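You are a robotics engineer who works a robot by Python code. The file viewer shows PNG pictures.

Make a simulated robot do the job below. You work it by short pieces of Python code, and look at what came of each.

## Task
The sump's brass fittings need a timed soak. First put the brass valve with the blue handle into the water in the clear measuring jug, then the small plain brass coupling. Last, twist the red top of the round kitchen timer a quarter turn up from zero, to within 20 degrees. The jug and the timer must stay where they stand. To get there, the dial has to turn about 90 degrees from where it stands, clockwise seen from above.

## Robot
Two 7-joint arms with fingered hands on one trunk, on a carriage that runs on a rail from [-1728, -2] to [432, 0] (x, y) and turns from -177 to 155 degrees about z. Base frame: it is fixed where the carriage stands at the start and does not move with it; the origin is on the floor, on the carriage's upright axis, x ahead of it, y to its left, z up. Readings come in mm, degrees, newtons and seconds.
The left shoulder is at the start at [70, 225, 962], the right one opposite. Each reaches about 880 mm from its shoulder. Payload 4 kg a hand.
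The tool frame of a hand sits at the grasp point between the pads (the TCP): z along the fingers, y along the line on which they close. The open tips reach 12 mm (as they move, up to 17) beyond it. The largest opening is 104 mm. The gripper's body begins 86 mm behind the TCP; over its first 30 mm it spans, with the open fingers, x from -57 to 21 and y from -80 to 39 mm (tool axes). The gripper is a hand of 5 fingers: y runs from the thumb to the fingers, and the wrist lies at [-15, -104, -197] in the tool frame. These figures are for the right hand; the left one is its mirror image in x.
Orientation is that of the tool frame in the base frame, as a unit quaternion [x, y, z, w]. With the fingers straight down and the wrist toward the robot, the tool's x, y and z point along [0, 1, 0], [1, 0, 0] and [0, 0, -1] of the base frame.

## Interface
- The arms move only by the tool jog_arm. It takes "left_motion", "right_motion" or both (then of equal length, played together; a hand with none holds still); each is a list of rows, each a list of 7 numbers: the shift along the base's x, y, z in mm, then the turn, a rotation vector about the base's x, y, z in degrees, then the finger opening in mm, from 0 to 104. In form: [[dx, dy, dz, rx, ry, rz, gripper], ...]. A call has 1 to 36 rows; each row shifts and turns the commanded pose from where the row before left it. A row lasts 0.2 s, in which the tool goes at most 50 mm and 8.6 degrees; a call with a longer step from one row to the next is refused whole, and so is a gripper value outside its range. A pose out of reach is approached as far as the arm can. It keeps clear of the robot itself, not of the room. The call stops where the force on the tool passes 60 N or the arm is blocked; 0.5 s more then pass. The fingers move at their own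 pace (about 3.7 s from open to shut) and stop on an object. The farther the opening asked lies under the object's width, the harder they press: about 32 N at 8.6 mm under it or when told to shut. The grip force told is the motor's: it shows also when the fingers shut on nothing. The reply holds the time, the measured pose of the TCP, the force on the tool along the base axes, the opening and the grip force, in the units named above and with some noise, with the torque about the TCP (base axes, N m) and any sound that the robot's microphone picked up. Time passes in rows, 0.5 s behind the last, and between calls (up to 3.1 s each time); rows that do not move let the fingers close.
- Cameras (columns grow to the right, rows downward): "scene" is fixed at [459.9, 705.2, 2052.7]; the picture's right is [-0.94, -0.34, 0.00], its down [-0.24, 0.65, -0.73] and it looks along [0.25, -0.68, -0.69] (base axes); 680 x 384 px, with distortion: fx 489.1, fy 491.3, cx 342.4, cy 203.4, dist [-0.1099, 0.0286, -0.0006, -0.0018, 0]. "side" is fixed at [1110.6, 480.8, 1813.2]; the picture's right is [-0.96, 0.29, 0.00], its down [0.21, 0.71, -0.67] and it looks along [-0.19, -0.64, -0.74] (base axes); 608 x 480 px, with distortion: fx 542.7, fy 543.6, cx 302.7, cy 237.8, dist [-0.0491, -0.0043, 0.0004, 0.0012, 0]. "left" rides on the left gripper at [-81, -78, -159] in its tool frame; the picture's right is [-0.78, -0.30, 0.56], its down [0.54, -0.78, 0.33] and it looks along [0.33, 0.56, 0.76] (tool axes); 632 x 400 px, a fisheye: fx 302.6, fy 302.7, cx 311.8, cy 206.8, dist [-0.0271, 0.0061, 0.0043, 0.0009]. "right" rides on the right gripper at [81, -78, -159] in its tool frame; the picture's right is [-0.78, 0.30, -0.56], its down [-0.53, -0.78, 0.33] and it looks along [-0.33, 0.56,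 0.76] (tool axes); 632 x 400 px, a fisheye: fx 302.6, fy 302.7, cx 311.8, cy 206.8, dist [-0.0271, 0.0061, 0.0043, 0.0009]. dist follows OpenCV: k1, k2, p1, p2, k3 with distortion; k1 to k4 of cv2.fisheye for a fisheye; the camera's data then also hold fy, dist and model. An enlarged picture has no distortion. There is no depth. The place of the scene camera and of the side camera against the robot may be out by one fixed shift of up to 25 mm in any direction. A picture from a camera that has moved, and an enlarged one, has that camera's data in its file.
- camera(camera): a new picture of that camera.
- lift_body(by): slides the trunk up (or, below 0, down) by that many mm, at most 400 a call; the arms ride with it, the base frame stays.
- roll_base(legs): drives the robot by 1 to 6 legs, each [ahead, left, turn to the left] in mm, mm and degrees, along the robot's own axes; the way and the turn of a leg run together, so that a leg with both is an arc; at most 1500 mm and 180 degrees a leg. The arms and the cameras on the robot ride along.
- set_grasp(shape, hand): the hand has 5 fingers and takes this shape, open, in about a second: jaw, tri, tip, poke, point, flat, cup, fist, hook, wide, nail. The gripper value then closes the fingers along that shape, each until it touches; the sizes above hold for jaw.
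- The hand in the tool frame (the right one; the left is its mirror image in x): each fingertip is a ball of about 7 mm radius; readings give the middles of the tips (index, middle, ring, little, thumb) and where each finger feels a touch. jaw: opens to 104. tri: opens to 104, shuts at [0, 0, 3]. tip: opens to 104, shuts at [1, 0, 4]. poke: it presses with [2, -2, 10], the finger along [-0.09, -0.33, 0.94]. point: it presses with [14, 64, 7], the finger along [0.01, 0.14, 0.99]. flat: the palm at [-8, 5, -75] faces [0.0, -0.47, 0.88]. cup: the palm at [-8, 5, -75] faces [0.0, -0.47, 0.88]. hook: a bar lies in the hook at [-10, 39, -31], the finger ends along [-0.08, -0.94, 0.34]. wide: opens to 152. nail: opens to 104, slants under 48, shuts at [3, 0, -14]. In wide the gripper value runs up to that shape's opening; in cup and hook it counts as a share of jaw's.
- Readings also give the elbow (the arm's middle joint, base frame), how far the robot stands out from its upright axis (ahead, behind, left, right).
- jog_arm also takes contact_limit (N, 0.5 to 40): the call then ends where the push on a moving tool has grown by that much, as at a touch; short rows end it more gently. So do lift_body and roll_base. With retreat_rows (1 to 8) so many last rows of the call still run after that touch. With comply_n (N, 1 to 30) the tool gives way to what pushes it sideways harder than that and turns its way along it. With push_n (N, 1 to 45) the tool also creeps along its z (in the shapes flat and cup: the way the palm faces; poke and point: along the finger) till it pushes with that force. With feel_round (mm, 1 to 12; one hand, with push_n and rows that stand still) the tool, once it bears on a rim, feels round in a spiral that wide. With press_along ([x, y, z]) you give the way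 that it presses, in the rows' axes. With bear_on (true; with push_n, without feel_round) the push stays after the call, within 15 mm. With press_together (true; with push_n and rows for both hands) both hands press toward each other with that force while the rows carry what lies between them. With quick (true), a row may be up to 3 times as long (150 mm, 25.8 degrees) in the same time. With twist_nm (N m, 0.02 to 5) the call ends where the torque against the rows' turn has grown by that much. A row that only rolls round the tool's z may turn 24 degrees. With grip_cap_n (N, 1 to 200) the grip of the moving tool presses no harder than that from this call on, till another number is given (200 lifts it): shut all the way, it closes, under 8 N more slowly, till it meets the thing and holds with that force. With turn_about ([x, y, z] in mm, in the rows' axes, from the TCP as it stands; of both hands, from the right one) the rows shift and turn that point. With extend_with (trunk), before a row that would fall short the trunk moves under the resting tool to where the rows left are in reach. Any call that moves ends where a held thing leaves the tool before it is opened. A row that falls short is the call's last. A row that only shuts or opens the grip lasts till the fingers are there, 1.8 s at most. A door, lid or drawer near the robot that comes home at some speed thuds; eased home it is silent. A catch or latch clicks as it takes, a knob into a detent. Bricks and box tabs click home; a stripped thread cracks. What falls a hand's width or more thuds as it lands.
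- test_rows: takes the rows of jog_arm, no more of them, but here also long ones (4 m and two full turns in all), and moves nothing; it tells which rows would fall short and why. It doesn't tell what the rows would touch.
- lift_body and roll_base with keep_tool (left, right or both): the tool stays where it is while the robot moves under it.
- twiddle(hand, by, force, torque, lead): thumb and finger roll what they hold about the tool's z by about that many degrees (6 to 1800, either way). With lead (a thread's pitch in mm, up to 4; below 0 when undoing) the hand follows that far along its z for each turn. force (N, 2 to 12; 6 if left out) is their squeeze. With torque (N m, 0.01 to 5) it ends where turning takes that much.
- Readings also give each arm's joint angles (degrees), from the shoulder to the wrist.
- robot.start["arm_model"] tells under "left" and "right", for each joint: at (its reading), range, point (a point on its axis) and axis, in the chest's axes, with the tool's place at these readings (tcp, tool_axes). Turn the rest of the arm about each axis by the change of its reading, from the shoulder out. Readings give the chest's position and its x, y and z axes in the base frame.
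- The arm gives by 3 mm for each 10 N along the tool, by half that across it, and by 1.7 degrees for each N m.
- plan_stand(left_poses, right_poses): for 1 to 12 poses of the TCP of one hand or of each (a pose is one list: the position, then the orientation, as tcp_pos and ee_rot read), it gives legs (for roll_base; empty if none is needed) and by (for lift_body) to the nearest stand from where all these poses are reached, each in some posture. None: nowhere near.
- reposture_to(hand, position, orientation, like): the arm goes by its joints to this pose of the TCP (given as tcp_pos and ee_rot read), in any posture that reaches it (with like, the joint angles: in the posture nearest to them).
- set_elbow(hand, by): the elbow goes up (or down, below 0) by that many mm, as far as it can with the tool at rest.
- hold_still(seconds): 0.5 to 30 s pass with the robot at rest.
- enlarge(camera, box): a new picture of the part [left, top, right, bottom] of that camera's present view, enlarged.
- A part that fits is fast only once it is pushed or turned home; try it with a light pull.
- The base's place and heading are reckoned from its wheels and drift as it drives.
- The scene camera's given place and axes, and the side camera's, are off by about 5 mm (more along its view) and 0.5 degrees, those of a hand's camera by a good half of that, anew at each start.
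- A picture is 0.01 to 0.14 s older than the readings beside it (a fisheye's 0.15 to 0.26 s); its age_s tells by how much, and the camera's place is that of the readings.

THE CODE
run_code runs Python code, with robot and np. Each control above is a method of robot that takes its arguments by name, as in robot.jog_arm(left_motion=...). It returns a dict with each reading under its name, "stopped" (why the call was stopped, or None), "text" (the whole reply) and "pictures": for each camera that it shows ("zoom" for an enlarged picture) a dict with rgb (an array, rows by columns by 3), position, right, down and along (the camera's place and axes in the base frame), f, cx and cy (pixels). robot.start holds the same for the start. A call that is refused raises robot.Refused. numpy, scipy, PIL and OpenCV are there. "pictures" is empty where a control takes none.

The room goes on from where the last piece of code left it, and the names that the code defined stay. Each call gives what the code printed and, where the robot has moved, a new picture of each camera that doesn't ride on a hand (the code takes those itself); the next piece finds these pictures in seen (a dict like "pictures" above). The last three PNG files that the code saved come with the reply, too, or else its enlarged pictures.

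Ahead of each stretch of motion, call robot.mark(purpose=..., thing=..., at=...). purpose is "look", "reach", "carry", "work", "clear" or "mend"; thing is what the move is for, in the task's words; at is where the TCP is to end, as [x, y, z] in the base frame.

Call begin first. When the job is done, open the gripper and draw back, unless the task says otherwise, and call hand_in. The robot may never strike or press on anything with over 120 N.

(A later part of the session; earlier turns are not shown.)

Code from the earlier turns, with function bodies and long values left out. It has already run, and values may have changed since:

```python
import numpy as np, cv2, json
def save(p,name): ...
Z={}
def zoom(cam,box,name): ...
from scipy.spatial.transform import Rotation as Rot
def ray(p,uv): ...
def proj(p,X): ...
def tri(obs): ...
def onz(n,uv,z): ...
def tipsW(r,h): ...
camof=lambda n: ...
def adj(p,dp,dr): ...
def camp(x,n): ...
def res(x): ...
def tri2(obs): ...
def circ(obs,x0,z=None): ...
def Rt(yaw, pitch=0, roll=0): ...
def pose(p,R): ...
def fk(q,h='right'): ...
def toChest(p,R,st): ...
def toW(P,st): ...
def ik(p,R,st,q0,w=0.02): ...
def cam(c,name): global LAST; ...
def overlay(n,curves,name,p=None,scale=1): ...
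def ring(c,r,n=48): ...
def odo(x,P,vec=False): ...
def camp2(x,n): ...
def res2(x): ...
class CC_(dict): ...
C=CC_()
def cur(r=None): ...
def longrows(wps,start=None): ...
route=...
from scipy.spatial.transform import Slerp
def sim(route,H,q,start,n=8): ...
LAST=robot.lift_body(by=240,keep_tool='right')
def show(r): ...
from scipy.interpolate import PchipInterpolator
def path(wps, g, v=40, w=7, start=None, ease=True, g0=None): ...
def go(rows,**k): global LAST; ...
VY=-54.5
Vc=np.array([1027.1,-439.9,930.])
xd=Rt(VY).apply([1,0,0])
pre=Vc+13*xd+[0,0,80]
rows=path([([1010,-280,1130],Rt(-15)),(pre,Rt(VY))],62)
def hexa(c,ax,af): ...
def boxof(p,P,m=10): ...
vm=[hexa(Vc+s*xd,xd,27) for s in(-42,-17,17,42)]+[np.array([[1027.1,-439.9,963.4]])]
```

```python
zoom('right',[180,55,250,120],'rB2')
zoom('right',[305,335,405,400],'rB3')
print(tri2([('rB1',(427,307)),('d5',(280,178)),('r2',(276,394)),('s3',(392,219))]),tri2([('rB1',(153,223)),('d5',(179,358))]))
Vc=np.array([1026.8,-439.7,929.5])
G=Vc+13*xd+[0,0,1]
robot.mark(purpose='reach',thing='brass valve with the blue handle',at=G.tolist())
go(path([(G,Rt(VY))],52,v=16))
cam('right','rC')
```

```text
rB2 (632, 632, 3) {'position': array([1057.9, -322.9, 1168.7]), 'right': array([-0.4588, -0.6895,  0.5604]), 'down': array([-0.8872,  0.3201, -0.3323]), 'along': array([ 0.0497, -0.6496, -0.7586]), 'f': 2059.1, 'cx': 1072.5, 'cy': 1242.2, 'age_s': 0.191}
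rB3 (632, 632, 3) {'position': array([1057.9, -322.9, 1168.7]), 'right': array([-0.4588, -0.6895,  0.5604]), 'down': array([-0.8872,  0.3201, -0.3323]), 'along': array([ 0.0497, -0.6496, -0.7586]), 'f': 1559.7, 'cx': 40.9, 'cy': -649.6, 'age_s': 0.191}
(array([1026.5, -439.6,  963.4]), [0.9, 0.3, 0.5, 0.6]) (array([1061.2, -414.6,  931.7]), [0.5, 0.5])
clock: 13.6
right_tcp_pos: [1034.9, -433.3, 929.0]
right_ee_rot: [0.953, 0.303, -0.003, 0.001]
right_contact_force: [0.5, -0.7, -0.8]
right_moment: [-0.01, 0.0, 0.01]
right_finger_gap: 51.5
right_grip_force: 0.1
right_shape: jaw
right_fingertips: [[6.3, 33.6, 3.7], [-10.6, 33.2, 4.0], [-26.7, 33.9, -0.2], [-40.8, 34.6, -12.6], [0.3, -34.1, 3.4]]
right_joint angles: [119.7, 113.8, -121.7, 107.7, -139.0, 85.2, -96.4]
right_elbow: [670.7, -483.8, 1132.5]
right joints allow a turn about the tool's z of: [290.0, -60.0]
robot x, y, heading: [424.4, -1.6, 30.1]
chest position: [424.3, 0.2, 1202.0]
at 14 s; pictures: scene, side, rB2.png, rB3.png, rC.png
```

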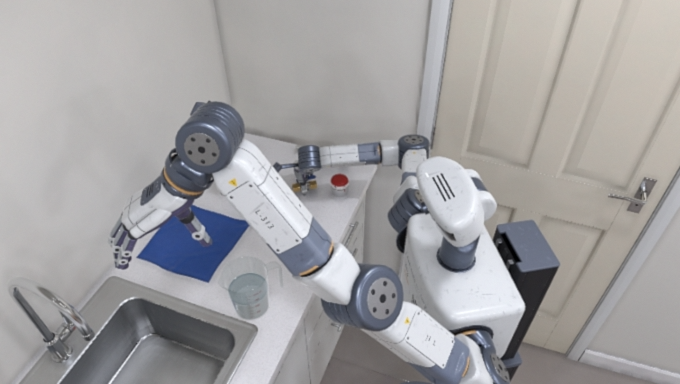

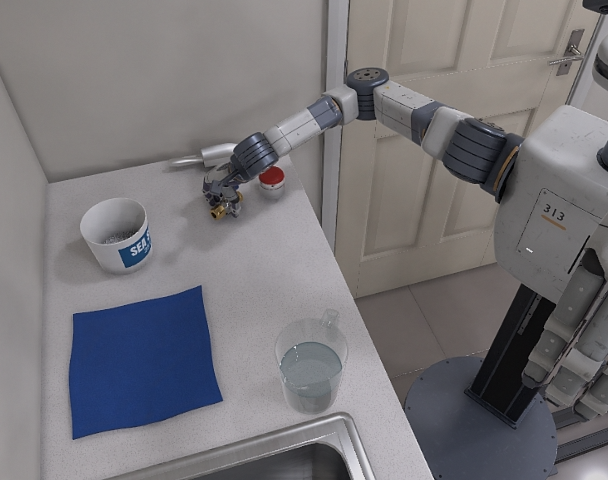

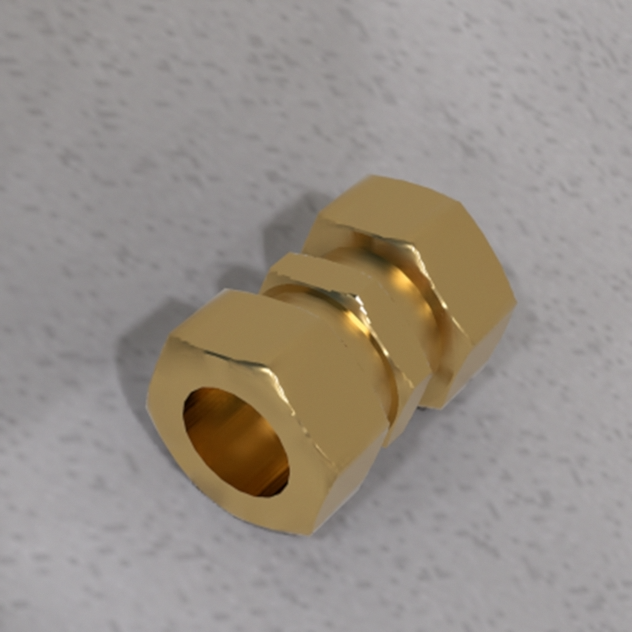

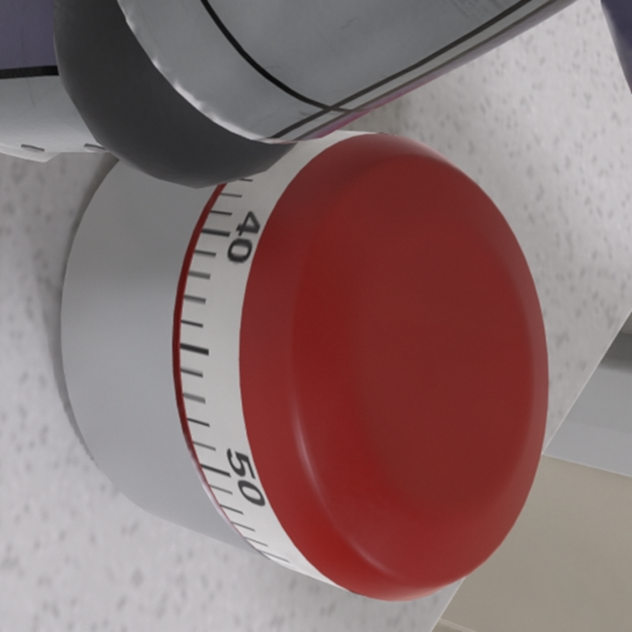

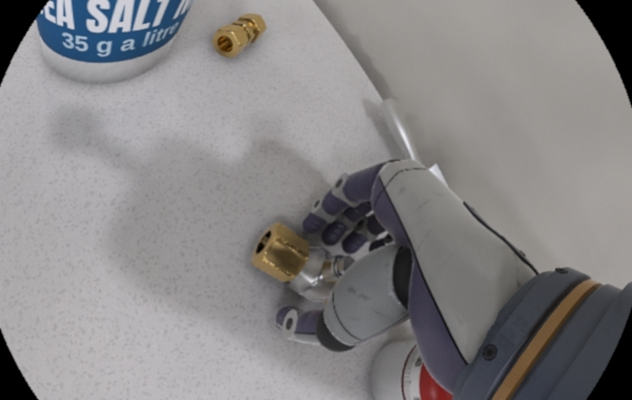

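```python
go([[2.0,1.3,0.5,0,0,0,40],[0,0,0,0,0,0,18],[0,0,0,0,0,0,18]],grip_cap_n=20)
R3=LAST
cam('right','rD')
zoom('right',[235,170,415,350],'rD1')
zoom('side',[185,150,275,230],'dD1')
```

```text
clock: 15.1
right_tcp_pos: [1037.0, -430.7, 930.2]
right_ee_rot: [0.953, 0.303, -0.003, 0.001]
right_contact_force: [0.4, -0.2, -0.4]
right_mean force: [0.07, 0.19, -0.08]
right_moment: [0.06, -0.03, -0.04]
right_finger_gap: 28.5
right_grip_force: 16.0
right_shape: jaw
right_fingertips: [[6.1, 18.3, 3.5], [-11.3, 21.6, 3.2], [-27.5, 18.2, -0.2], [-41.5, 17.5, -12.4], [0.5, -18.6, 1.8]]
right_touch: [[5.6, 12.5, 3.0], [-11.9, 17.5, 2.8], [-28.3, 13.0, 0.2], -, [-1.0, -14.3, 3.2]]
right_joint angles: [119.7, 113.4, -121.7, 107.5, -138.9, 85.2, -96.2]
right_elbow: [676.6, -485.6, 1139.0]
right joints allow a turn about the tool's z of: [290.0, -60.0]
robot x, y, heading: [424.4, -1.6, 30.1]
chest position: [424.4, 0.0, 1202.0]
rD1 (632, 632, 3) {'position': array([1057.8, -321.3, 1088.6]), 'right': array([-0.4601, -0.6898,  0.559 ]), 'down': array([-0.8866,  0.3242, -0.3297]), 'along': array([ 0.0461, -0.6474, -0.7608]), 'f': 938.1, 'cx': 265.9, 'cy': 122.0, 'age_s': 0.18}
dD1 (480, 608, 3) {'position': array([1110.6,  480.8, 1813.2]), 'right': array([-0.9572,  0.2895,  0.    ]), 'down': array([ 0.2146,  0.7096, -0.6711]), 'along': array([-0.1943, -0.6424, -0.7414]), 'f': 3244.2, 'cx': 740.1, 'cy': 526.2, 'age_s': 0.105}
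at 15 s; pictures: scene, side, rD.png, rD1.png, dD1.png
```

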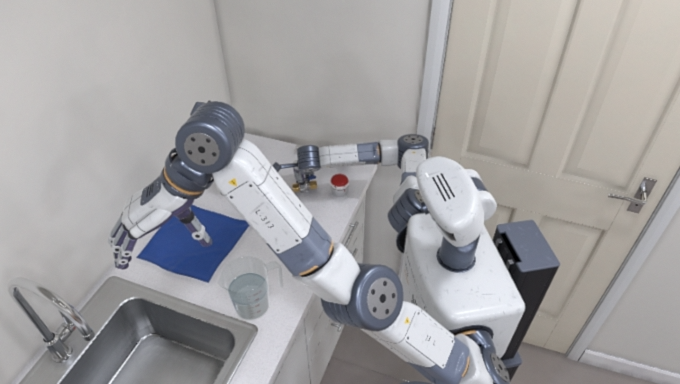

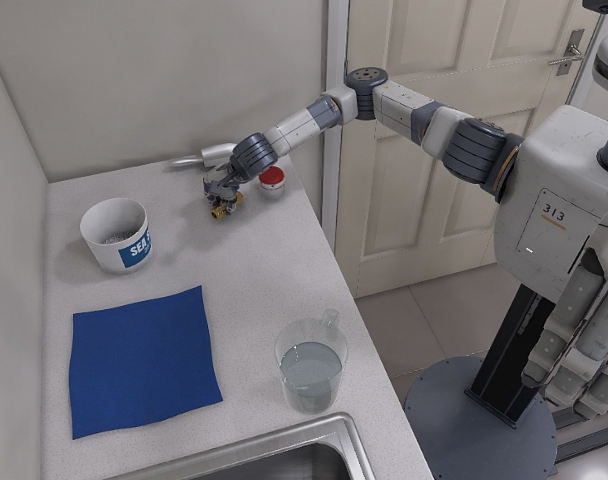

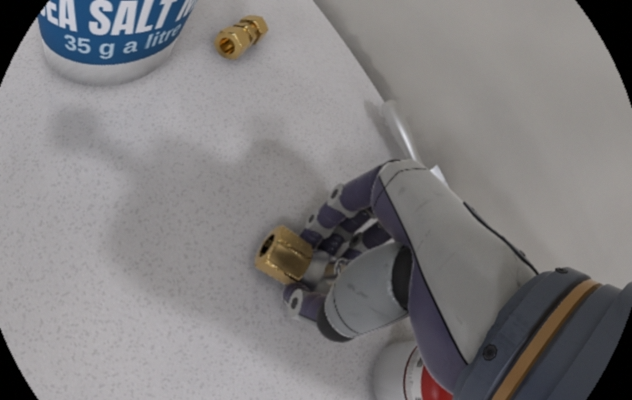

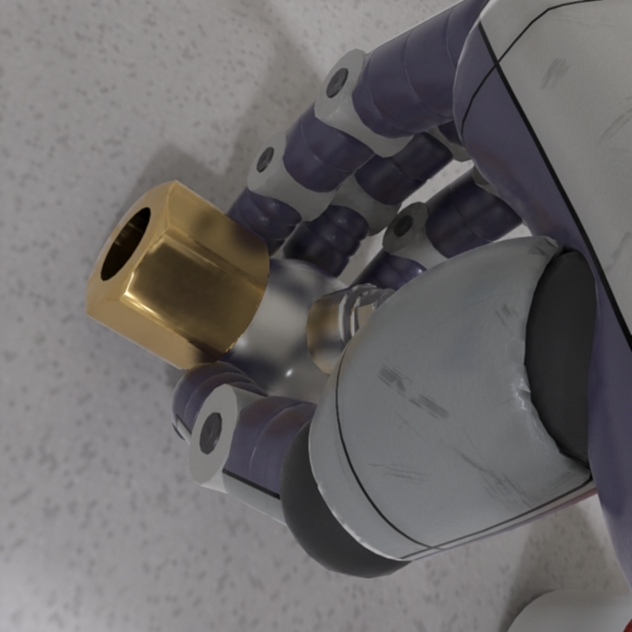

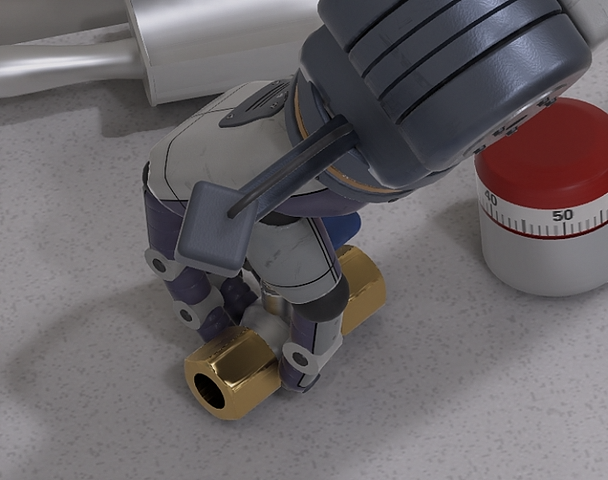

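```python
JC=np.array([975.4,54.6,0]);JY=25
JP=JC-Rt(JY).apply([-12.5,4.5,0]);JP[2]=1090
robot.mark(purpose='carry',thing='brass valve with the blue handle',at=[JP[0],JP[1],1005])
p,R=cur()
go([[0,0,d,0,0,0,18] for d in(4,8,12,14)])
cam('right','rE')
def brass(n,box):
    im=Z[n]['rgb'].astype(int)[box[1]:box[3],box[0]:box[2]];m=(im[...,0]-im[...,2]>35)
    v,u=np.nonzero(m);return np.array([u.mean()+box[0],v.mean()+box[1],len(u)])
a,b=brass('rD',[240,200,330,310]),brass('rE',[240,200,330,310]);print(a,b)
if np.linalg.norm(a[:2]-b[:2])<5 and LAST['stopped'] is None:
    rows=path([([1032,-405,1040],Rt(-48)),([995,-180,1112],Rt(-8)),([972,-10,1108],Rt(18)),(JP,Rt(JY))],18,v=36)
    t=robot.test_rows(right_motion=rows)['text'];print(len(rows),t)
    if t.startswith('every'):
        go(rows);R4=LAST
        cam('right','rF')
        zoom('side',[245,245,385,425],'dF1');zoom('scene',[190,215,320,325],'sF1')
```

```text
clock: 16.4
right_tcp_pos: [1036.7, -430.2, 968.7]
right_ee_rot: [0.953, 0.303, -0.003, 0.001]
right_contact_force: [-0.3, 0.8, -3.5]
right_moment: [0.02, -0.02, -0.03]
right_finger_gap: 22.2
right_grip_force: 16.4
right_shape: jaw
right_fingertips: [[6.0, 16.6, 4.3], [-12.3, 21.0, 4.3], [-26.7, 17.9, -0.2], [-42.4, 14.4, -12.0], [0.5, -18.3, 2.6]]
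right_touch: [[5.7, 11.9, 3.8], [-10.9, 16.2, 3.5], [-27.0, 12.8, 1.2], -, [-1.1, -15.0, 2.8]]
right_joint angles: [121.5, 113.5, -116.4, 108.7, -137.2, 90.8, -100.2]
right_elbow: [674.4, -481.3, 1134.7]
right joints allow a turn about the tool's z of: [290.0, -60.0]
robot x, y, heading: [424.4, -1.6, 30.1]
chest position: [424.6, 0.0, 1202.4]
[ 279.55683564  254.11904762 1302.        ] [ 284.05333333  258.88       1800.        ]
at 16 s; pictures: scene, side, rE.png
```

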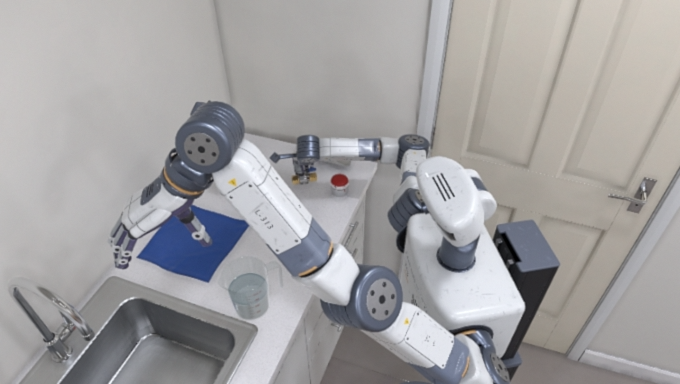

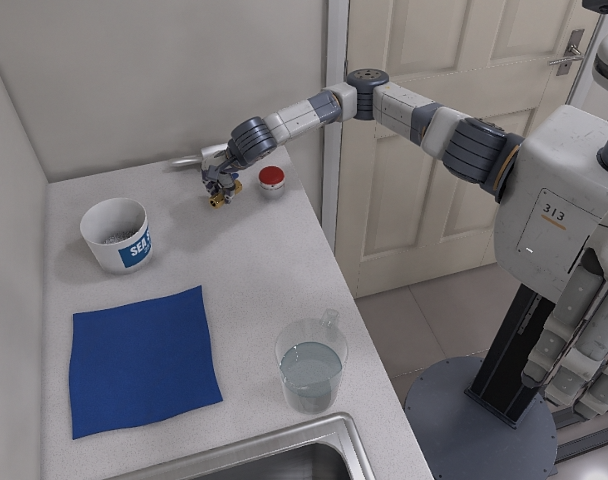

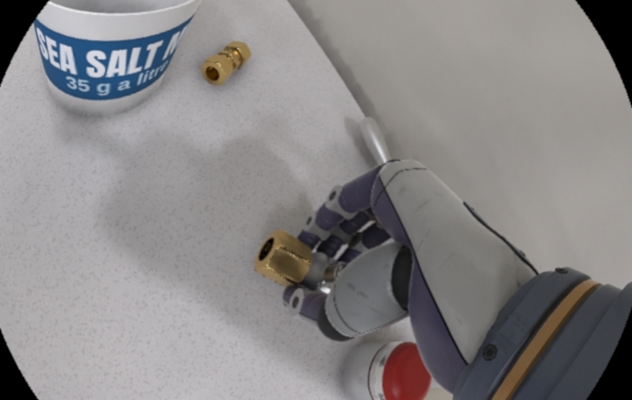

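```python
zoom('right',[235,170,415,350],'rE1')
zoom('side',[185,150,275,230],'dE1')
zoom('scene',[270,150,350,200],'sE1')
```

```text
rE1 (632, 632, 3) {'position': array([1058.9, -320.7, 1127.7]), 'right': array([-0.4605, -0.6888,  0.5599]), 'down': array([-0.8865,  0.3246, -0.3296]), 'along': array([ 0.0452, -0.6483, -0.7601]), 'f': 938.1, 'cx': 265.9, 'cy': 122.0, 'age_s': 0.175}
dE1 (480, 608, 3) {'position': array([1110.6,  480.8, 1813.2]), 'right': array([-0.9572,  0.2895,  0.    ]), 'down': array([ 0.2146,  0.7096, -0.6711]), 'along': array([-0.1943, -0.6424, -0.7414]), 'f': 3244.2, 'cx': 740.1, 'cy': 526.2, 'age_s': 0.067}
sE1 (385, 680, 3) {'position': array([ 459.9,  705.2, 2052.7]), 'right': array([-0.939 , -0.3439,  0.    ]), 'down': array([-0.2366,  0.646 , -0.7258]), 'along': array([ 0.2496, -0.6815, -0.688 ]), 'f': 3768.8, 'cx': 590.3, 'cy': 410.6, 'age_s': 0.103}
at 16 s; pictures: rE1.png, dE1.png, sE1.png
```

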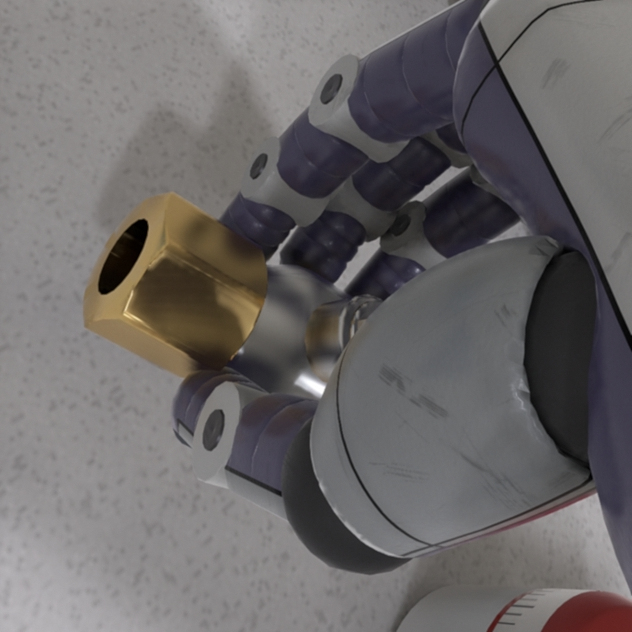

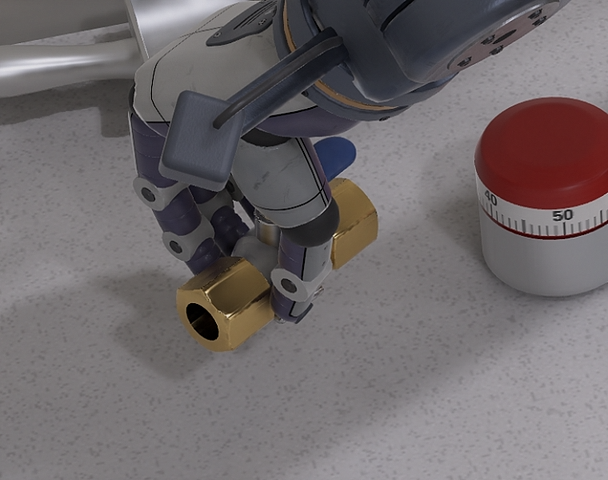

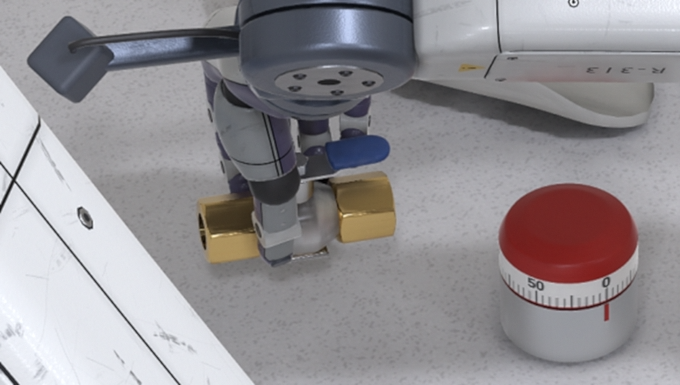

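```python
rows=path([([1032,-405,1040],Rt(-48)),([995,-180,1112],Rt(-8)),([972,-10,1108],Rt(18)),(JP,Rt(JY))],18,v=32)
t=robot.test_rows(right_motion=rows)['text'];print(JP,len(rows),t)
if t.startswith('every'):
    go(rows);R4=LAST
    cam('right','rF')
    zoom('side',[245,245,385,425],'dF1');zoom('scene',[190,215,320,325],'sF1')
```

```text
[ 966.03888669   64.02706516 1090.        ] 20 every row is in reach
right fingertips at the last pose, as now bent (base frame): [[980.0, 76.0, 1085.0], [991.0, 61.0, 1085.0], [995.0, 46.0, 1089.0], [998.0, 31.0, 1101.0], [949.0, 56.0, 1086.0]]
clock: 21.0
right_tcp_pos: [967.7, 63.5, 1089.1]
right_ee_rot: [0.537, 0.844, 0.001, -0.006]
right_contact_force: [0.0, -1.4, -1.2]
right_moment: [0.03, 0.01, -0.01]
right_finger_gap: 21.8
right_grip_force: 15.6
right_shape: jaw
right_fingertips: [[5.5, 16.1, 3.7], [-11.0, 21.1, 3.4], [-28.0, 17.2, 0.9], [-42.4, 14.4, -12.0], [0.5, -18.3, 2.6]]
right_touch: [[5.7, 12.5, 4.6], [-11.2, 15.8, 4.7], [-27.6, 12.5, 0.7], -, [-1.7, -14.7, 3.8]]
right_joint angles: [118.1, 58.8, -105.7, 125.7, -108.6, 76.6, -105.3]
right_elbow: [890.0, -316.7, 1288.0]
right joints allow a turn about the tool's z of: [300.0, -40.0]
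robot x, y, heading: [424.4, -1.6, 30.1]
chest position: [423.9, 0.2, 1201.9]
dF1 (480, 608, 3) {'position': array([1110.6,  480.8, 1813.2]), 'right': array([-0.9572,  0.2895,  0.    ]), 'down': array([ 0.2146,  0.7096, -0.6711]), 'along': array([-0.1943, -0.6424, -0.7414]), 'f': 1439.7, 'cx': 271.4, 'cy': -19.1, 'age_s': 0.101}
sF1 (385, 680, 3) {'position': array([ 459.9,  705.2, 2052.7]), 'right': array([-0.939 , -0.3439,  0.    ]), 'down': array([-0.2366,  0.646 , -0.7258]), 'along': array([ 0.2496, -0.6815, -0.688 ]), 'f': 1687.2, 'cx': 645.7, 'cy': -40.0, 'age_s': 0.07}
at 21 s; pictures: scene, side, rF.png, dF1.png, sF1.png
```

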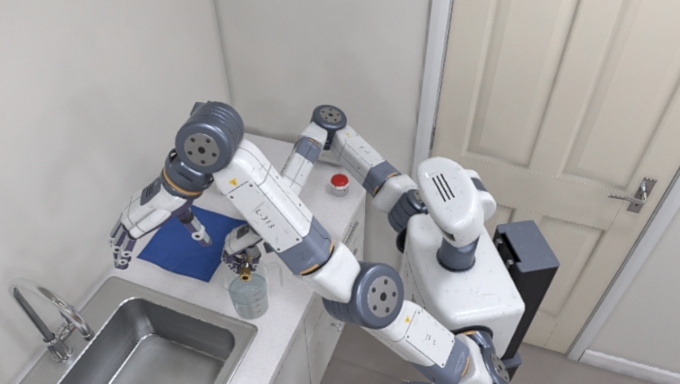

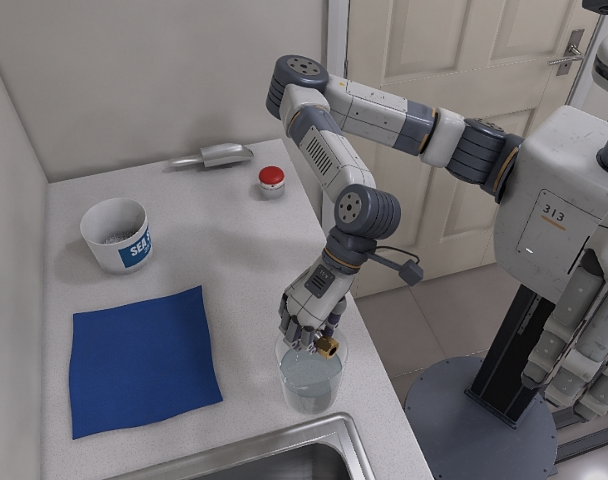

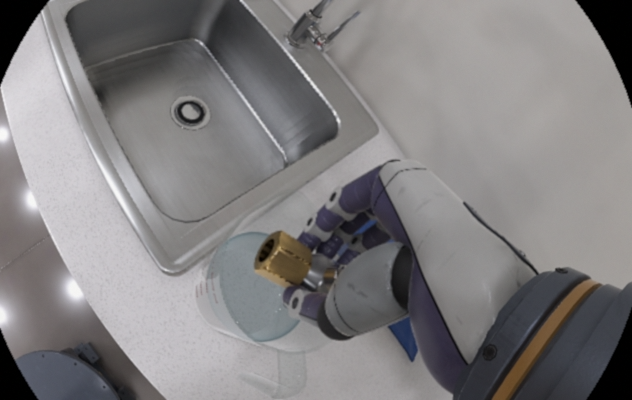

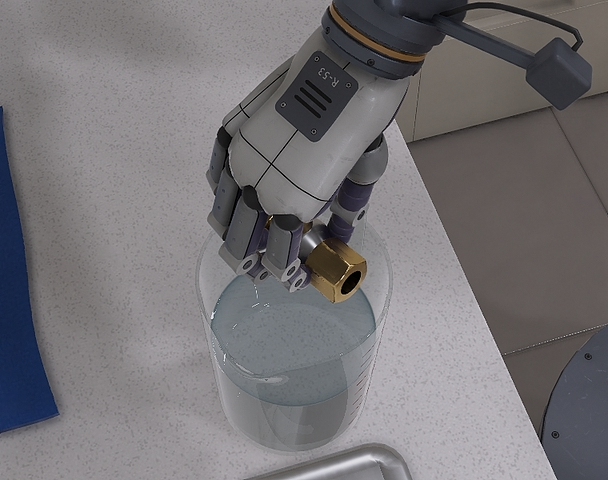

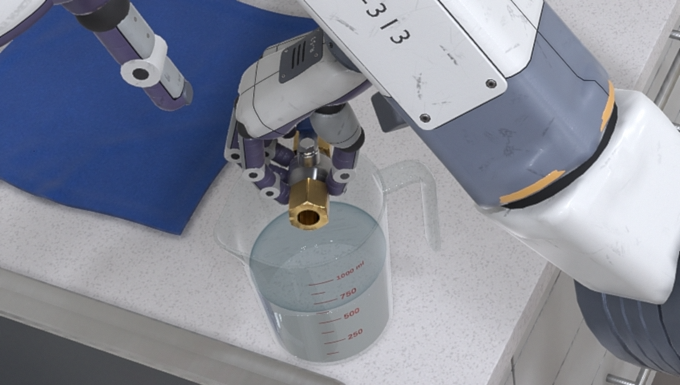

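```python
zoom('side',[270,285,360,370],'dF2');zoom('scene',[205,230,295,290],'sF2')
zoom('right',[180,175,400,395],'rF1')
jug=[ring([975.7,54.8,1057.2],59.2,72),ring([975.1,54.3,992.2],52.6),ring([975,54.5,913],47.1)]
overlay('rF1',jug,'o1',C['rF1']);save(Z['dF2'],'dF2.png');save(Z['sF2'],'sF2.png')
```

```text
dF2 (480, 608, 3) {'position': array([1110.6,  480.8, 1813.2]), 'right': array([-0.9572,  0.2895,  0.    ]), 'down': array([ 0.2146,  0.7096, -0.6711]), 'along': array([-0.1943, -0.6424, -0.7414]), 'f': 3053.9, 'cx': 234.7, 'cy': -265.2, 'age_s': 0.101}
sF2 (385, 680, 3) {'position': array([ 459.9,  705.2, 2052.7]), 'right': array([-0.939 , -0.3439,  0.    ]), 'down': array([-0.2366,  0.646 , -0.7258]), 'along': array([ 0.2496, -0.6815, -0.688 ]), 'f': 3100.4, 'cx': 930.2, 'cy': -168.2, 'age_s': 0.07}
rF1 (632, 632, 3) {'position': array([ 862.9,  101.6, 1250.4]), 'right': array([ 0.5991, -0.5831,  0.5488]), 'down': array([-0.4797, -0.8102, -0.337 ]), 'along': array([ 0.6411, -0.0613, -0.765 ]), 'f': 695.5, 'cx': 386.1, 'cy': 79.7, 'age_s': 0.177}
at 21 s; pictures: o1.png, dF2.png, sF2.png
```

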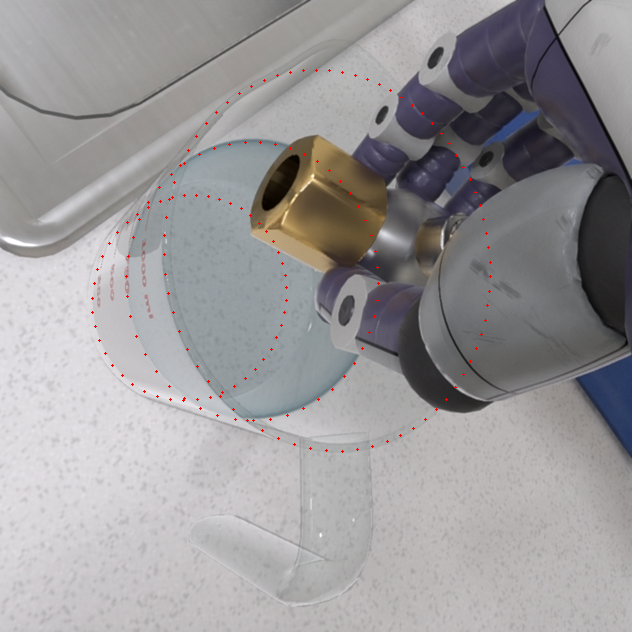

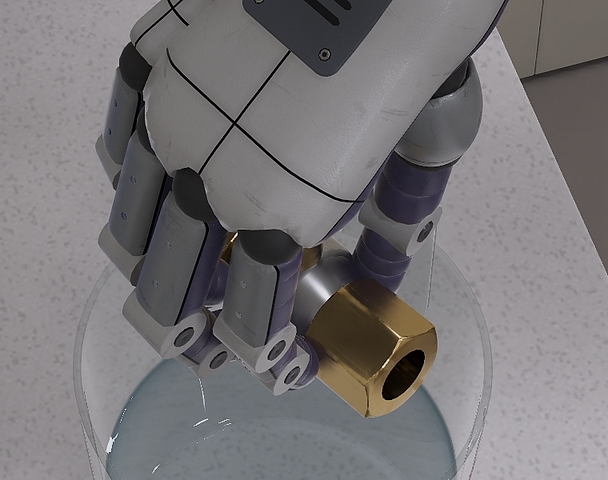

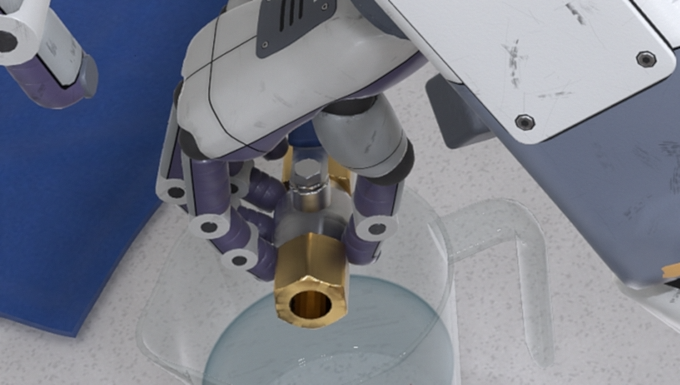

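```python
p4,R4r=cur(R4)
def tl(X):return R4r.inv().apply(np.array(X)-p4).round(1)
for k,o in {'iPIP':[('sF2',(208,227)),('dF2',(275,350)),('rF1',(437,58))],'iDIP':[('sF2',(239,261)),('dF2',(292,375)),('rF1',(382,114))],'mPIP':[('sF2',(176,192)),('dF2',(184,337))],'tIP':[('sF2',(377,228)),('dF2',(425,231)),('rF1',(346,309))],'hole':[('sF2',(311,304)),('dF2',(403,375)),('rF1',(281,183))]}.items():
    X,e=tri2(o);print(k,tl(X),e)
def ontool(n,uv,ax,val):
    o,d=ray(C[n],uv);o=R4r.inv().apply(o-p4);d=R4r.inv().apply(d);return (o+d*(val-o[ax])/d[ax]).round(1)
print('mid PIP outer',ontool('dF2',(123,312),2,-31),'ring',ontool('dF2',(99,242),2,-34),'little',ontool('dF2',(95,145),2,-43),'lMCP',ontool('dF2',(120,60),2,-76))
print('thumb MCP outer',ontool('sF2',(414,157),0,0),'thumb IP outer',ontool('sF2',(398,228),0,9),'mPIP outer',ontool('sF2',(156,190),0,-2))
print('jug centre in tool',tl([975.6,54.8,1057.2]))
```

```text
iPIP [ 15.3  30.  -36. ] [0.7, 0.2, 0.6]
iDIP [ 13.4  22.1 -12.2] [0.8, 0.4, 0.5]
mPIP [ -4.4  44.1 -34.1] [0.1, 0.1]
tIP [  7.7 -32.  -18.9] [0.4, 0.3, 0.3]
hole [27.8 -5.   0.1] [0.3, 0.1, 0.3]
mid PIP outer [-22.5  49.7 -31. ] ring [-41.7  41.5 -34. ] little [-61.3  25.9 -43. ] lMCP [-58.7  17.4 -76. ]
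thumb MCP outer [  0.  -50.  -49.8] thumb IP outer [  9.  -40.5 -19. ] mPIP outer [ -2.   50.8 -38.6]
jug centre in tool [-11.6   3.6  31.8]
at 21 s; pictures: none, as the robot has not moved
```

```python
JC=np.array([975.5,54.7,0])
JD=JC-Rt(JY).apply([-14,2,0]);JD[2]=1007
p,R=cur()
print(JD)
go(path([(JD+[0,0,28],R)],18,v=10),contact_limit=3)
p,R=cur();print('err',JD-p)
cam('right','rG');zoom('right',[150,140,410,400],'rG1');overlay('rG1',jug,'o1',C['rG1'])
zoom('side',[255,295,385,425],'dG1');zoom('scene',[205,235,305,325],'sG1')
```

```text
[ 967.77072876   66.5430725  1007.        ]
clock: 23.8
right_tcp_pos: [966.3, 66.0, 1035.0]
right_ee_rot: [0.537, 0.844, 0.002, -0.006]
right_contact_force: [0.0, 1.1, -2.8]
right_moment: [0.05, 0.02, 0.0]
right_finger_gap: 22.1
right_grip_force: 15.1
right_shape: jaw
right_fingertips: [[5.5, 16.1, 3.7], [-10.7, 20.3, 3.3], [-26.7, 16.8, 0.8], [-42.4, 14.4, -12.0], [1.2, -20.5, 2.9]]
right_touch: [[5.7, 11.6, 3.3], [-10.8, 16.1, 4.1], [-28.7, 12.0, 2.5], -, [-1.4, -14.8, 4.8]]
right_joint angles: [111.5, 58.8, -108.6, 127.4, -117.5, 73.2, -100.8]
right_elbow: [894.2, -312.7, 1266.4]
right joints allow a turn about the tool's z of: [300.0, -40.0]
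robot x, y, heading: [424.4, -1.6, 30.1]
chest position: [424.0, 0.3, 1201.9]
err [  1.47072876   0.5430725  -28.        ]
rG1 (632, 632, 3) {'position': array([ 862.3,  104.5, 1195.7]), 'right': array([ 0.5995, -0.5828,  0.5485]), 'down': array([-0.4804, -0.8102, -0.3358]), 'along': array([ 0.6401, -0.0622, -0.7657]), 'f': 562.0, 'cx': 406.4, 'cy': 143.8, 'age_s': 0.174}
dG1 (480, 608, 3) {'position': array([1110.6,  480.8, 1813.2]), 'right': array([-0.9572,  0.2895,  0.    ]), 'down': array([ 0.2146,  0.7096, -0.6711]), 'along': array([-0.1943, -0.6424, -0.7414]), 'f': 1988.6, 'cx': 240.5, 'cy': -209.4, 'age_s': 0.099}
sG1 (385, 680, 3) {'position': array([ 459.9,  705.2, 2052.7]), 'right': array([-0.939 , -0.3439,  0.    ]), 'down': array([-0.2366,  0.646 , -0.7258]), 'along': array([ 0.2496, -0.6815, -0.688 ]), 'f': 2059.8, 'cx': 712.1, 'cy': -132.7, 'age_s': 0.068}
at 24 s; pictures: scene, side, o1.png, dG1.png, sG1.png
```

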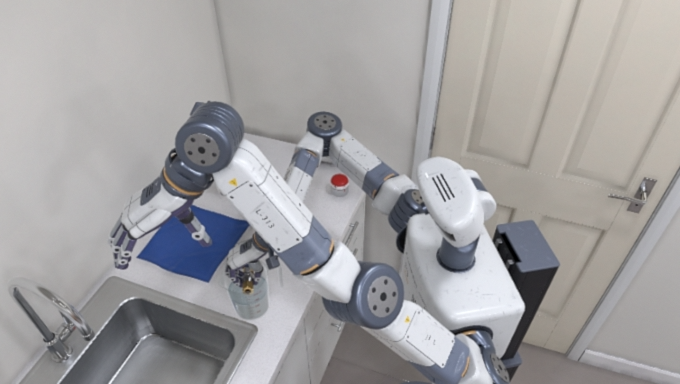

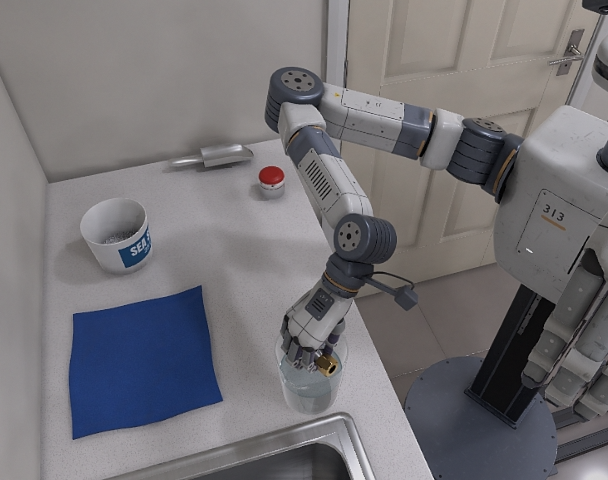

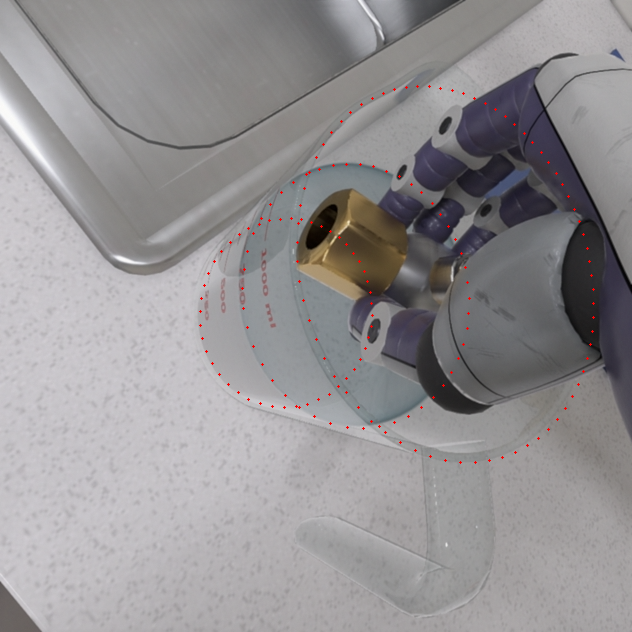

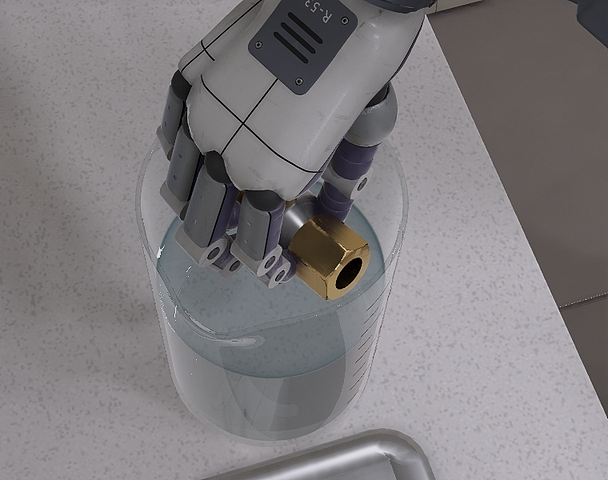

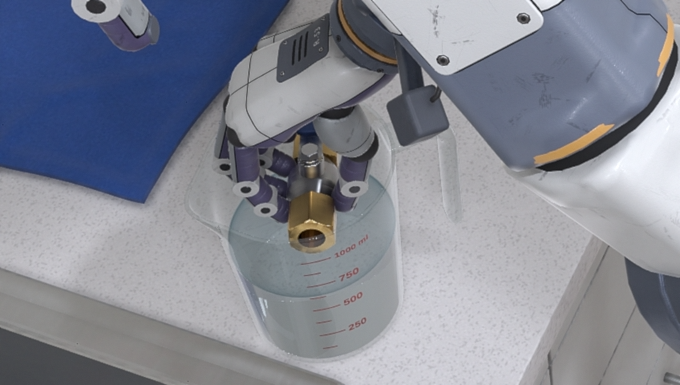

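```python
go([[0.4,0,-4,0,0,0,18]]*3+[[0,0,-4,0,0,0,18]]+[[0,0,-3,0,0,0,18]]*4,contact_limit=2.5)
cam('right','rH');zoom('right',[150,140,410,400],'rH1');overlay('rH1',jug,'o1',C['rH1'])
zoom('side',[255,295,385,425],'dH1');zoom('scene',[205,235,305,325],'sH1')
```

```text
clock: 25.8
right_tcp_pos: [968.8, 66.6, 1006.5]
right_ee_rot: [0.537, 0.844, 0.002, -0.006]
right_contact_force: [-0.2, 0.3, -2.1]
right_moment: [0.0, 0.01, -0.03]
right_finger_gap: 22.1
right_grip_force: 15.2
right_shape: jaw
right_fingertips: [[5.5, 16.1, 3.7], [-10.7, 20.3, 3.3], [-26.7, 16.8, 0.8], [-42.4, 14.4, -12.0], [1.2, -20.5, 2.9]]
right_touch: [[6.5, 11.0, 4.0], [-11.1, 16.2, 5.8], [-28.1, 12.9, 1.8], -, [-0.6, -15.2, 4.4]]
right_joint angles: [108.8, 58.3, -111.3, 127.3, -122.3, 70.8, -98.2]
right_elbow: [900.3, -306.7, 1259.0]
right joints allow a turn about the tool's z of: [300.0, -50.0]
robot x, y, heading: [424.4, -1.6, 30.1]
chest position: [423.9, 0.3, 1202.2]
rH1 (632, 632, 3) {'position': array([ 863.5,  106.3, 1167.5]), 'right': array([ 0.5986, -0.5829,  0.5495]), 'down': array([-0.4805, -0.8101, -0.336 ]), 'along': array([ 0.641 , -0.0629, -0.7649]), 'f': 562.0, 'cx': 406.4, 'cy': 143.8, 'age_s': 0.184}
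dH1 (480, 608, 3) {'position': array([1110.6,  480.8, 1813.2]), 'right': array([-0.9572,  0.2895,  0.    ]), 'down': array([ 0.2146,  0.7096, -0.6711]), 'along': array([-0.1943, -0.6424, -0.7414]), 'f': 1988.6, 'cx': 240.5, 'cy': -209.4, 'age_s': 0.075}
sH1 (385, 680, 3) {'position': array([ 459.9,  705.2, 2052.7]), 'right': array([-0.939 , -0.3439,  0.    ]), 'down': array([-0.2366,  0.646 , -0.7258]), 'along': array([ 0.2496, -0.6815, -0.688 ]), 'f': 2059.8, 'cx': 712.1, 'cy': -132.7, 'age_s': 0.044}
at 26 s; pictures: scene, side, o1.png, dH1.png, sH1.png
```

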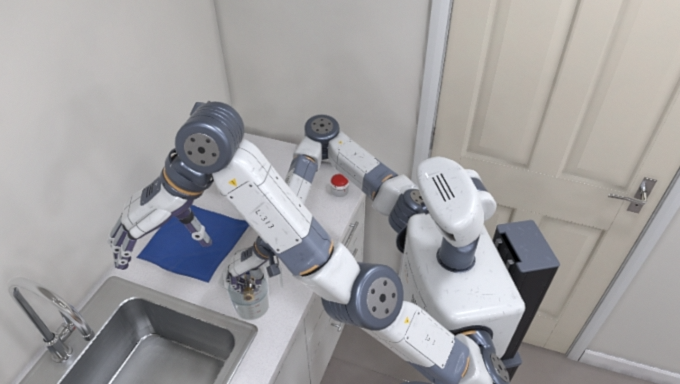

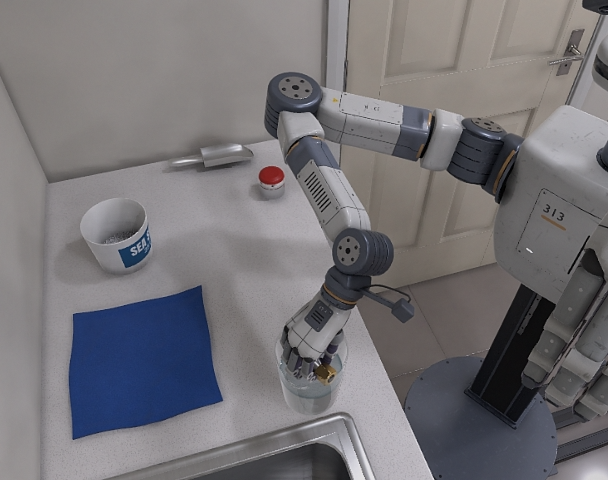

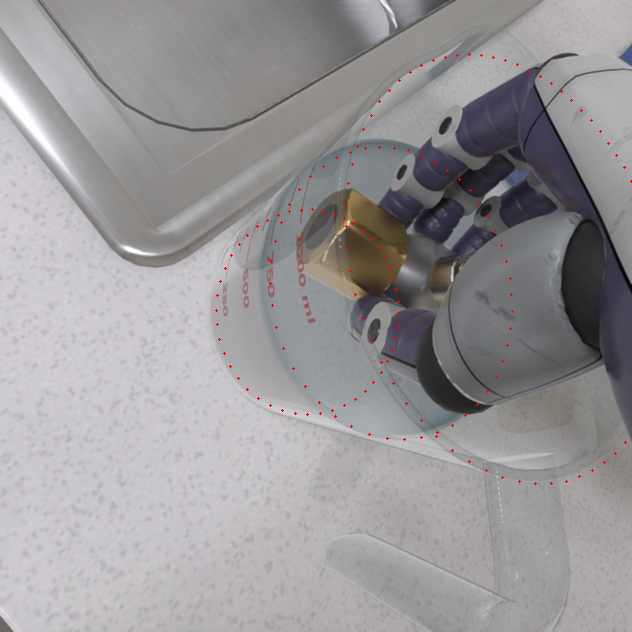

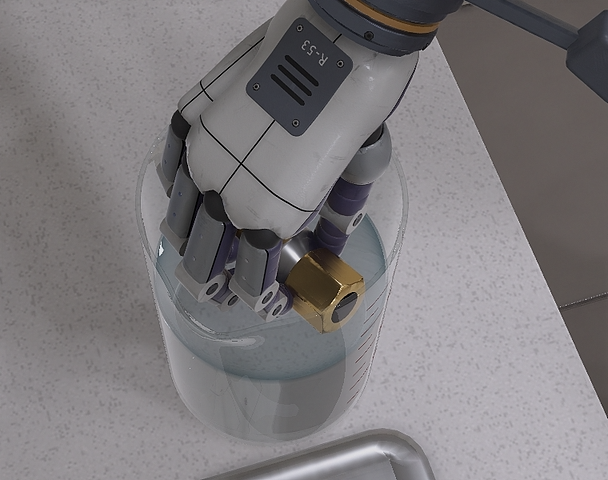

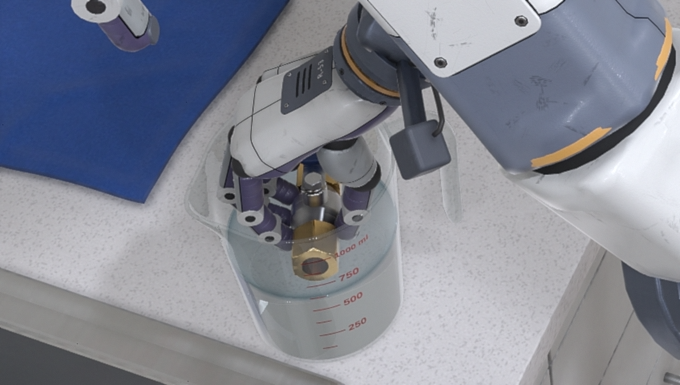

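```python
robot.mark(purpose='clear',thing='brass valve with the blue handle',at=[968,66,1095])
go([[0,0,0,0,0,0,37],[0,0,0,0,0,0,37]])
cam('right','rI')
zoom('side',[255,295,385,425],'dI1');zoom('scene',[205,235,305,325],'sI1')
print(tri2([('s6',(346,256)),('r4',(264.5,300)),('rA2',(206.5,269.5)),('rB2',(236,442))]))
print(tri2([('s6',(337,209)),('r4',(291,278)),('rA2',(247,277)),('rB2',(270,368))]))
print(tri2([('s6',(323,89)),('r4',(378,309)),('rA2',(356,323)),('rB2',(460,202))]))
```

```text
clock: 26.9
right_tcp_pos: [968.9, 66.6, 1006.5]
right_ee_rot: [0.537, 0.844, 0.001, -0.005]
right_contact_force: [1.1, 0.6, 0.0]
right_mean force: [-0.05, -0.03, -0.67]
right_moment: [0.01, 0.02, 0.01]
right_finger_gap: 35.9
right_grip_force: 0.0
right_shape: jaw
right_fingertips: [[5.4, 25.2, 4.7], [-10.6, 25.8, 3.8], [-27.7, 26.7, 0.2], [-41.1, 28.0, -12.0], [0.3, -26.9, 3.6]]
right_joint angles: [108.7, 58.3, -111.3, 127.3, -122.3, 70.8, -98.3]
right_elbow: [898.7, -305.8, 1258.6]
right joints allow a turn about the tool's z of: [300.0, -50.0]
robot x, y, heading: [424.4, -1.6, 30.1]
chest position: [423.7, 0.2, 1202.2]
dI1 (480, 608, 3) {'position': array([1110.6,  480.8, 1813.2]), 'right': array([-0.9572,  0.2895,  0.    ]), 'down': array([ 0.2146,  0.7096, -0.6711]), 'along': array([-0.1943, -0.6424, -0.7414]), 'f': 1988.6, 'cx': 240.5, 'cy': -209.4, 'age_s': 0.088}
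sI1 (385, 680, 3) {'position': array([ 459.9,  705.2, 2052.7]), 'right': array([-0.939 , -0.3439,  0.    ]), 'down': array([-0.2366,  0.646 , -0.7258]), 'along': array([ 0.2496, -0.6815, -0.688 ]), 'f': 2059.8, 'cx': 712.1, 'cy': -132.7, 'age_s': 0.057}
(array([1227.4, -464.8,  927. ]), [0.5, 0.1, 0.6, 0.9])
(array([1228.6, -466.3,  940.7]), [0.7, 0.3, 0.3, 0.8])
(array([1254. , -507.1,  942.3]), [0.4, 0.1, 0.7, 1.1])
at 27 s; pictures: scene, side, rI.png, dI1.png, sI1.png
```

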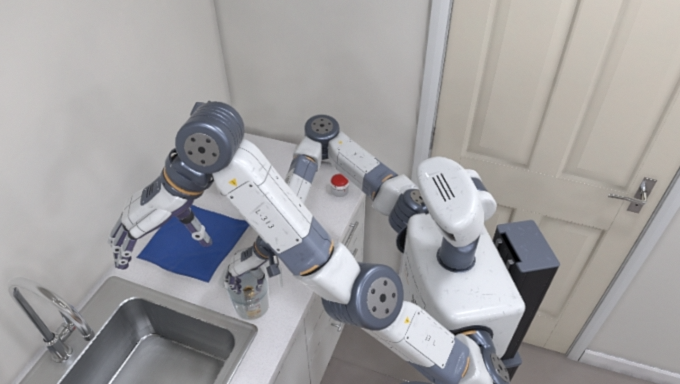

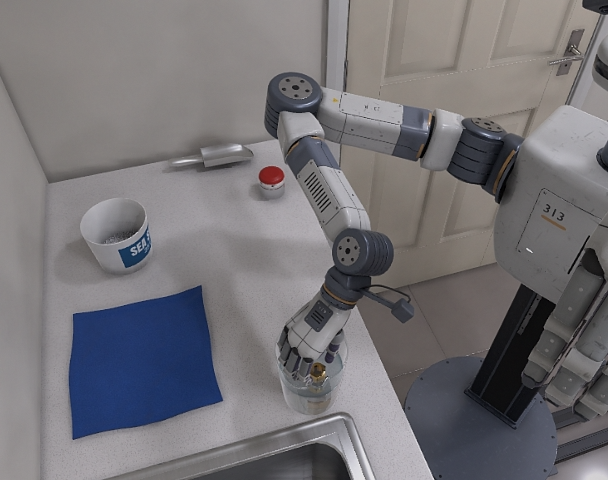

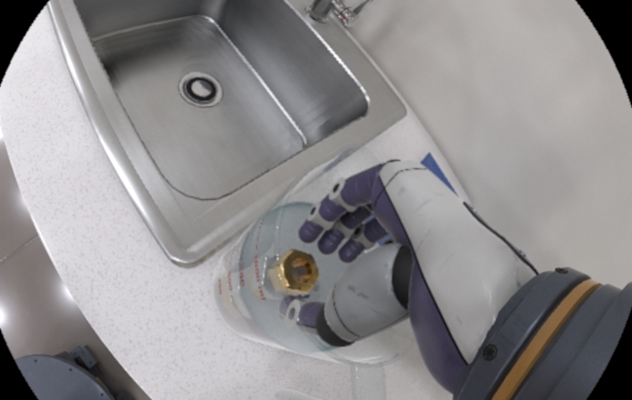

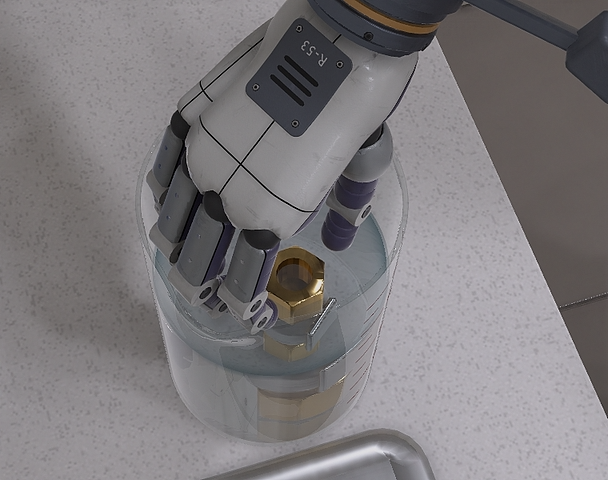

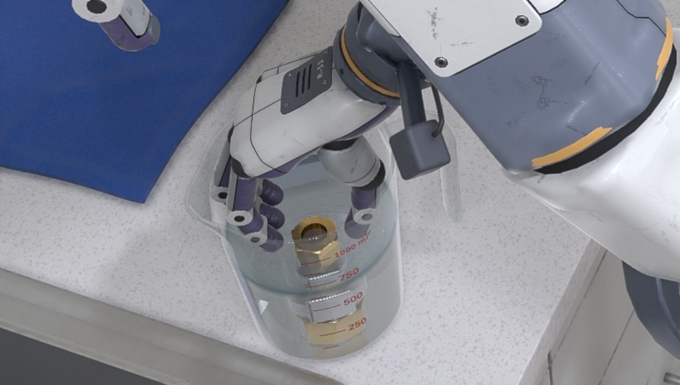

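```python
zoom('right',[240,200,360,320],'rI1')
zoom('side',[275,345,355,420],'dI2');zoom('scene',[220,270,280,322],'sI2')
print(tri2([('dI1',(298,274)),('sI1',(314,231)),('rI',(301,270))]))
```

```text
rI1 (632, 632, 3) {'position': array([ 863.5,  106.4, 1167.4]), 'right': array([ 0.5983, -0.5828,  0.5499]), 'down': array([-0.4805, -0.8102, -0.3357]), 'along': array([ 0.6412, -0.0634, -0.7648]), 'f': 1484.3, 'cx': 379.8, 'cy': 33.7, 'age_s': 0.197}
dI2 (480, 608, 3) {'position': array([1110.6,  480.8, 1813.2]), 'right': array([-0.9572,  0.2895,  0.    ]), 'down': array([ 0.2146,  0.7096, -0.6711]), 'along': array([-0.1943, -0.6424, -0.7414]), 'f': 3440.6, 'cx': 225.9, 'cy': -679.9, 'age_s': 0.088}
sI2 (385, 680, 3) {'position': array([ 459.9,  705.2, 2052.7]), 'right': array([-0.939 , -0.3439,  0.    ]), 'down': array([-0.2366,  0.646 , -0.7258]), 'along': array([ 0.2496, -0.6815, -0.688 ]), 'f': 3544.1, 'cx': 1015.7, 'cy': -482.0, 'age_s': 0.057}
(array([ 965.6,   66.3, 1005.5]), [0.5, 1.1, 1.5])
at 27 s; pictures: rI1.png, dI2.png, sI2.png
```

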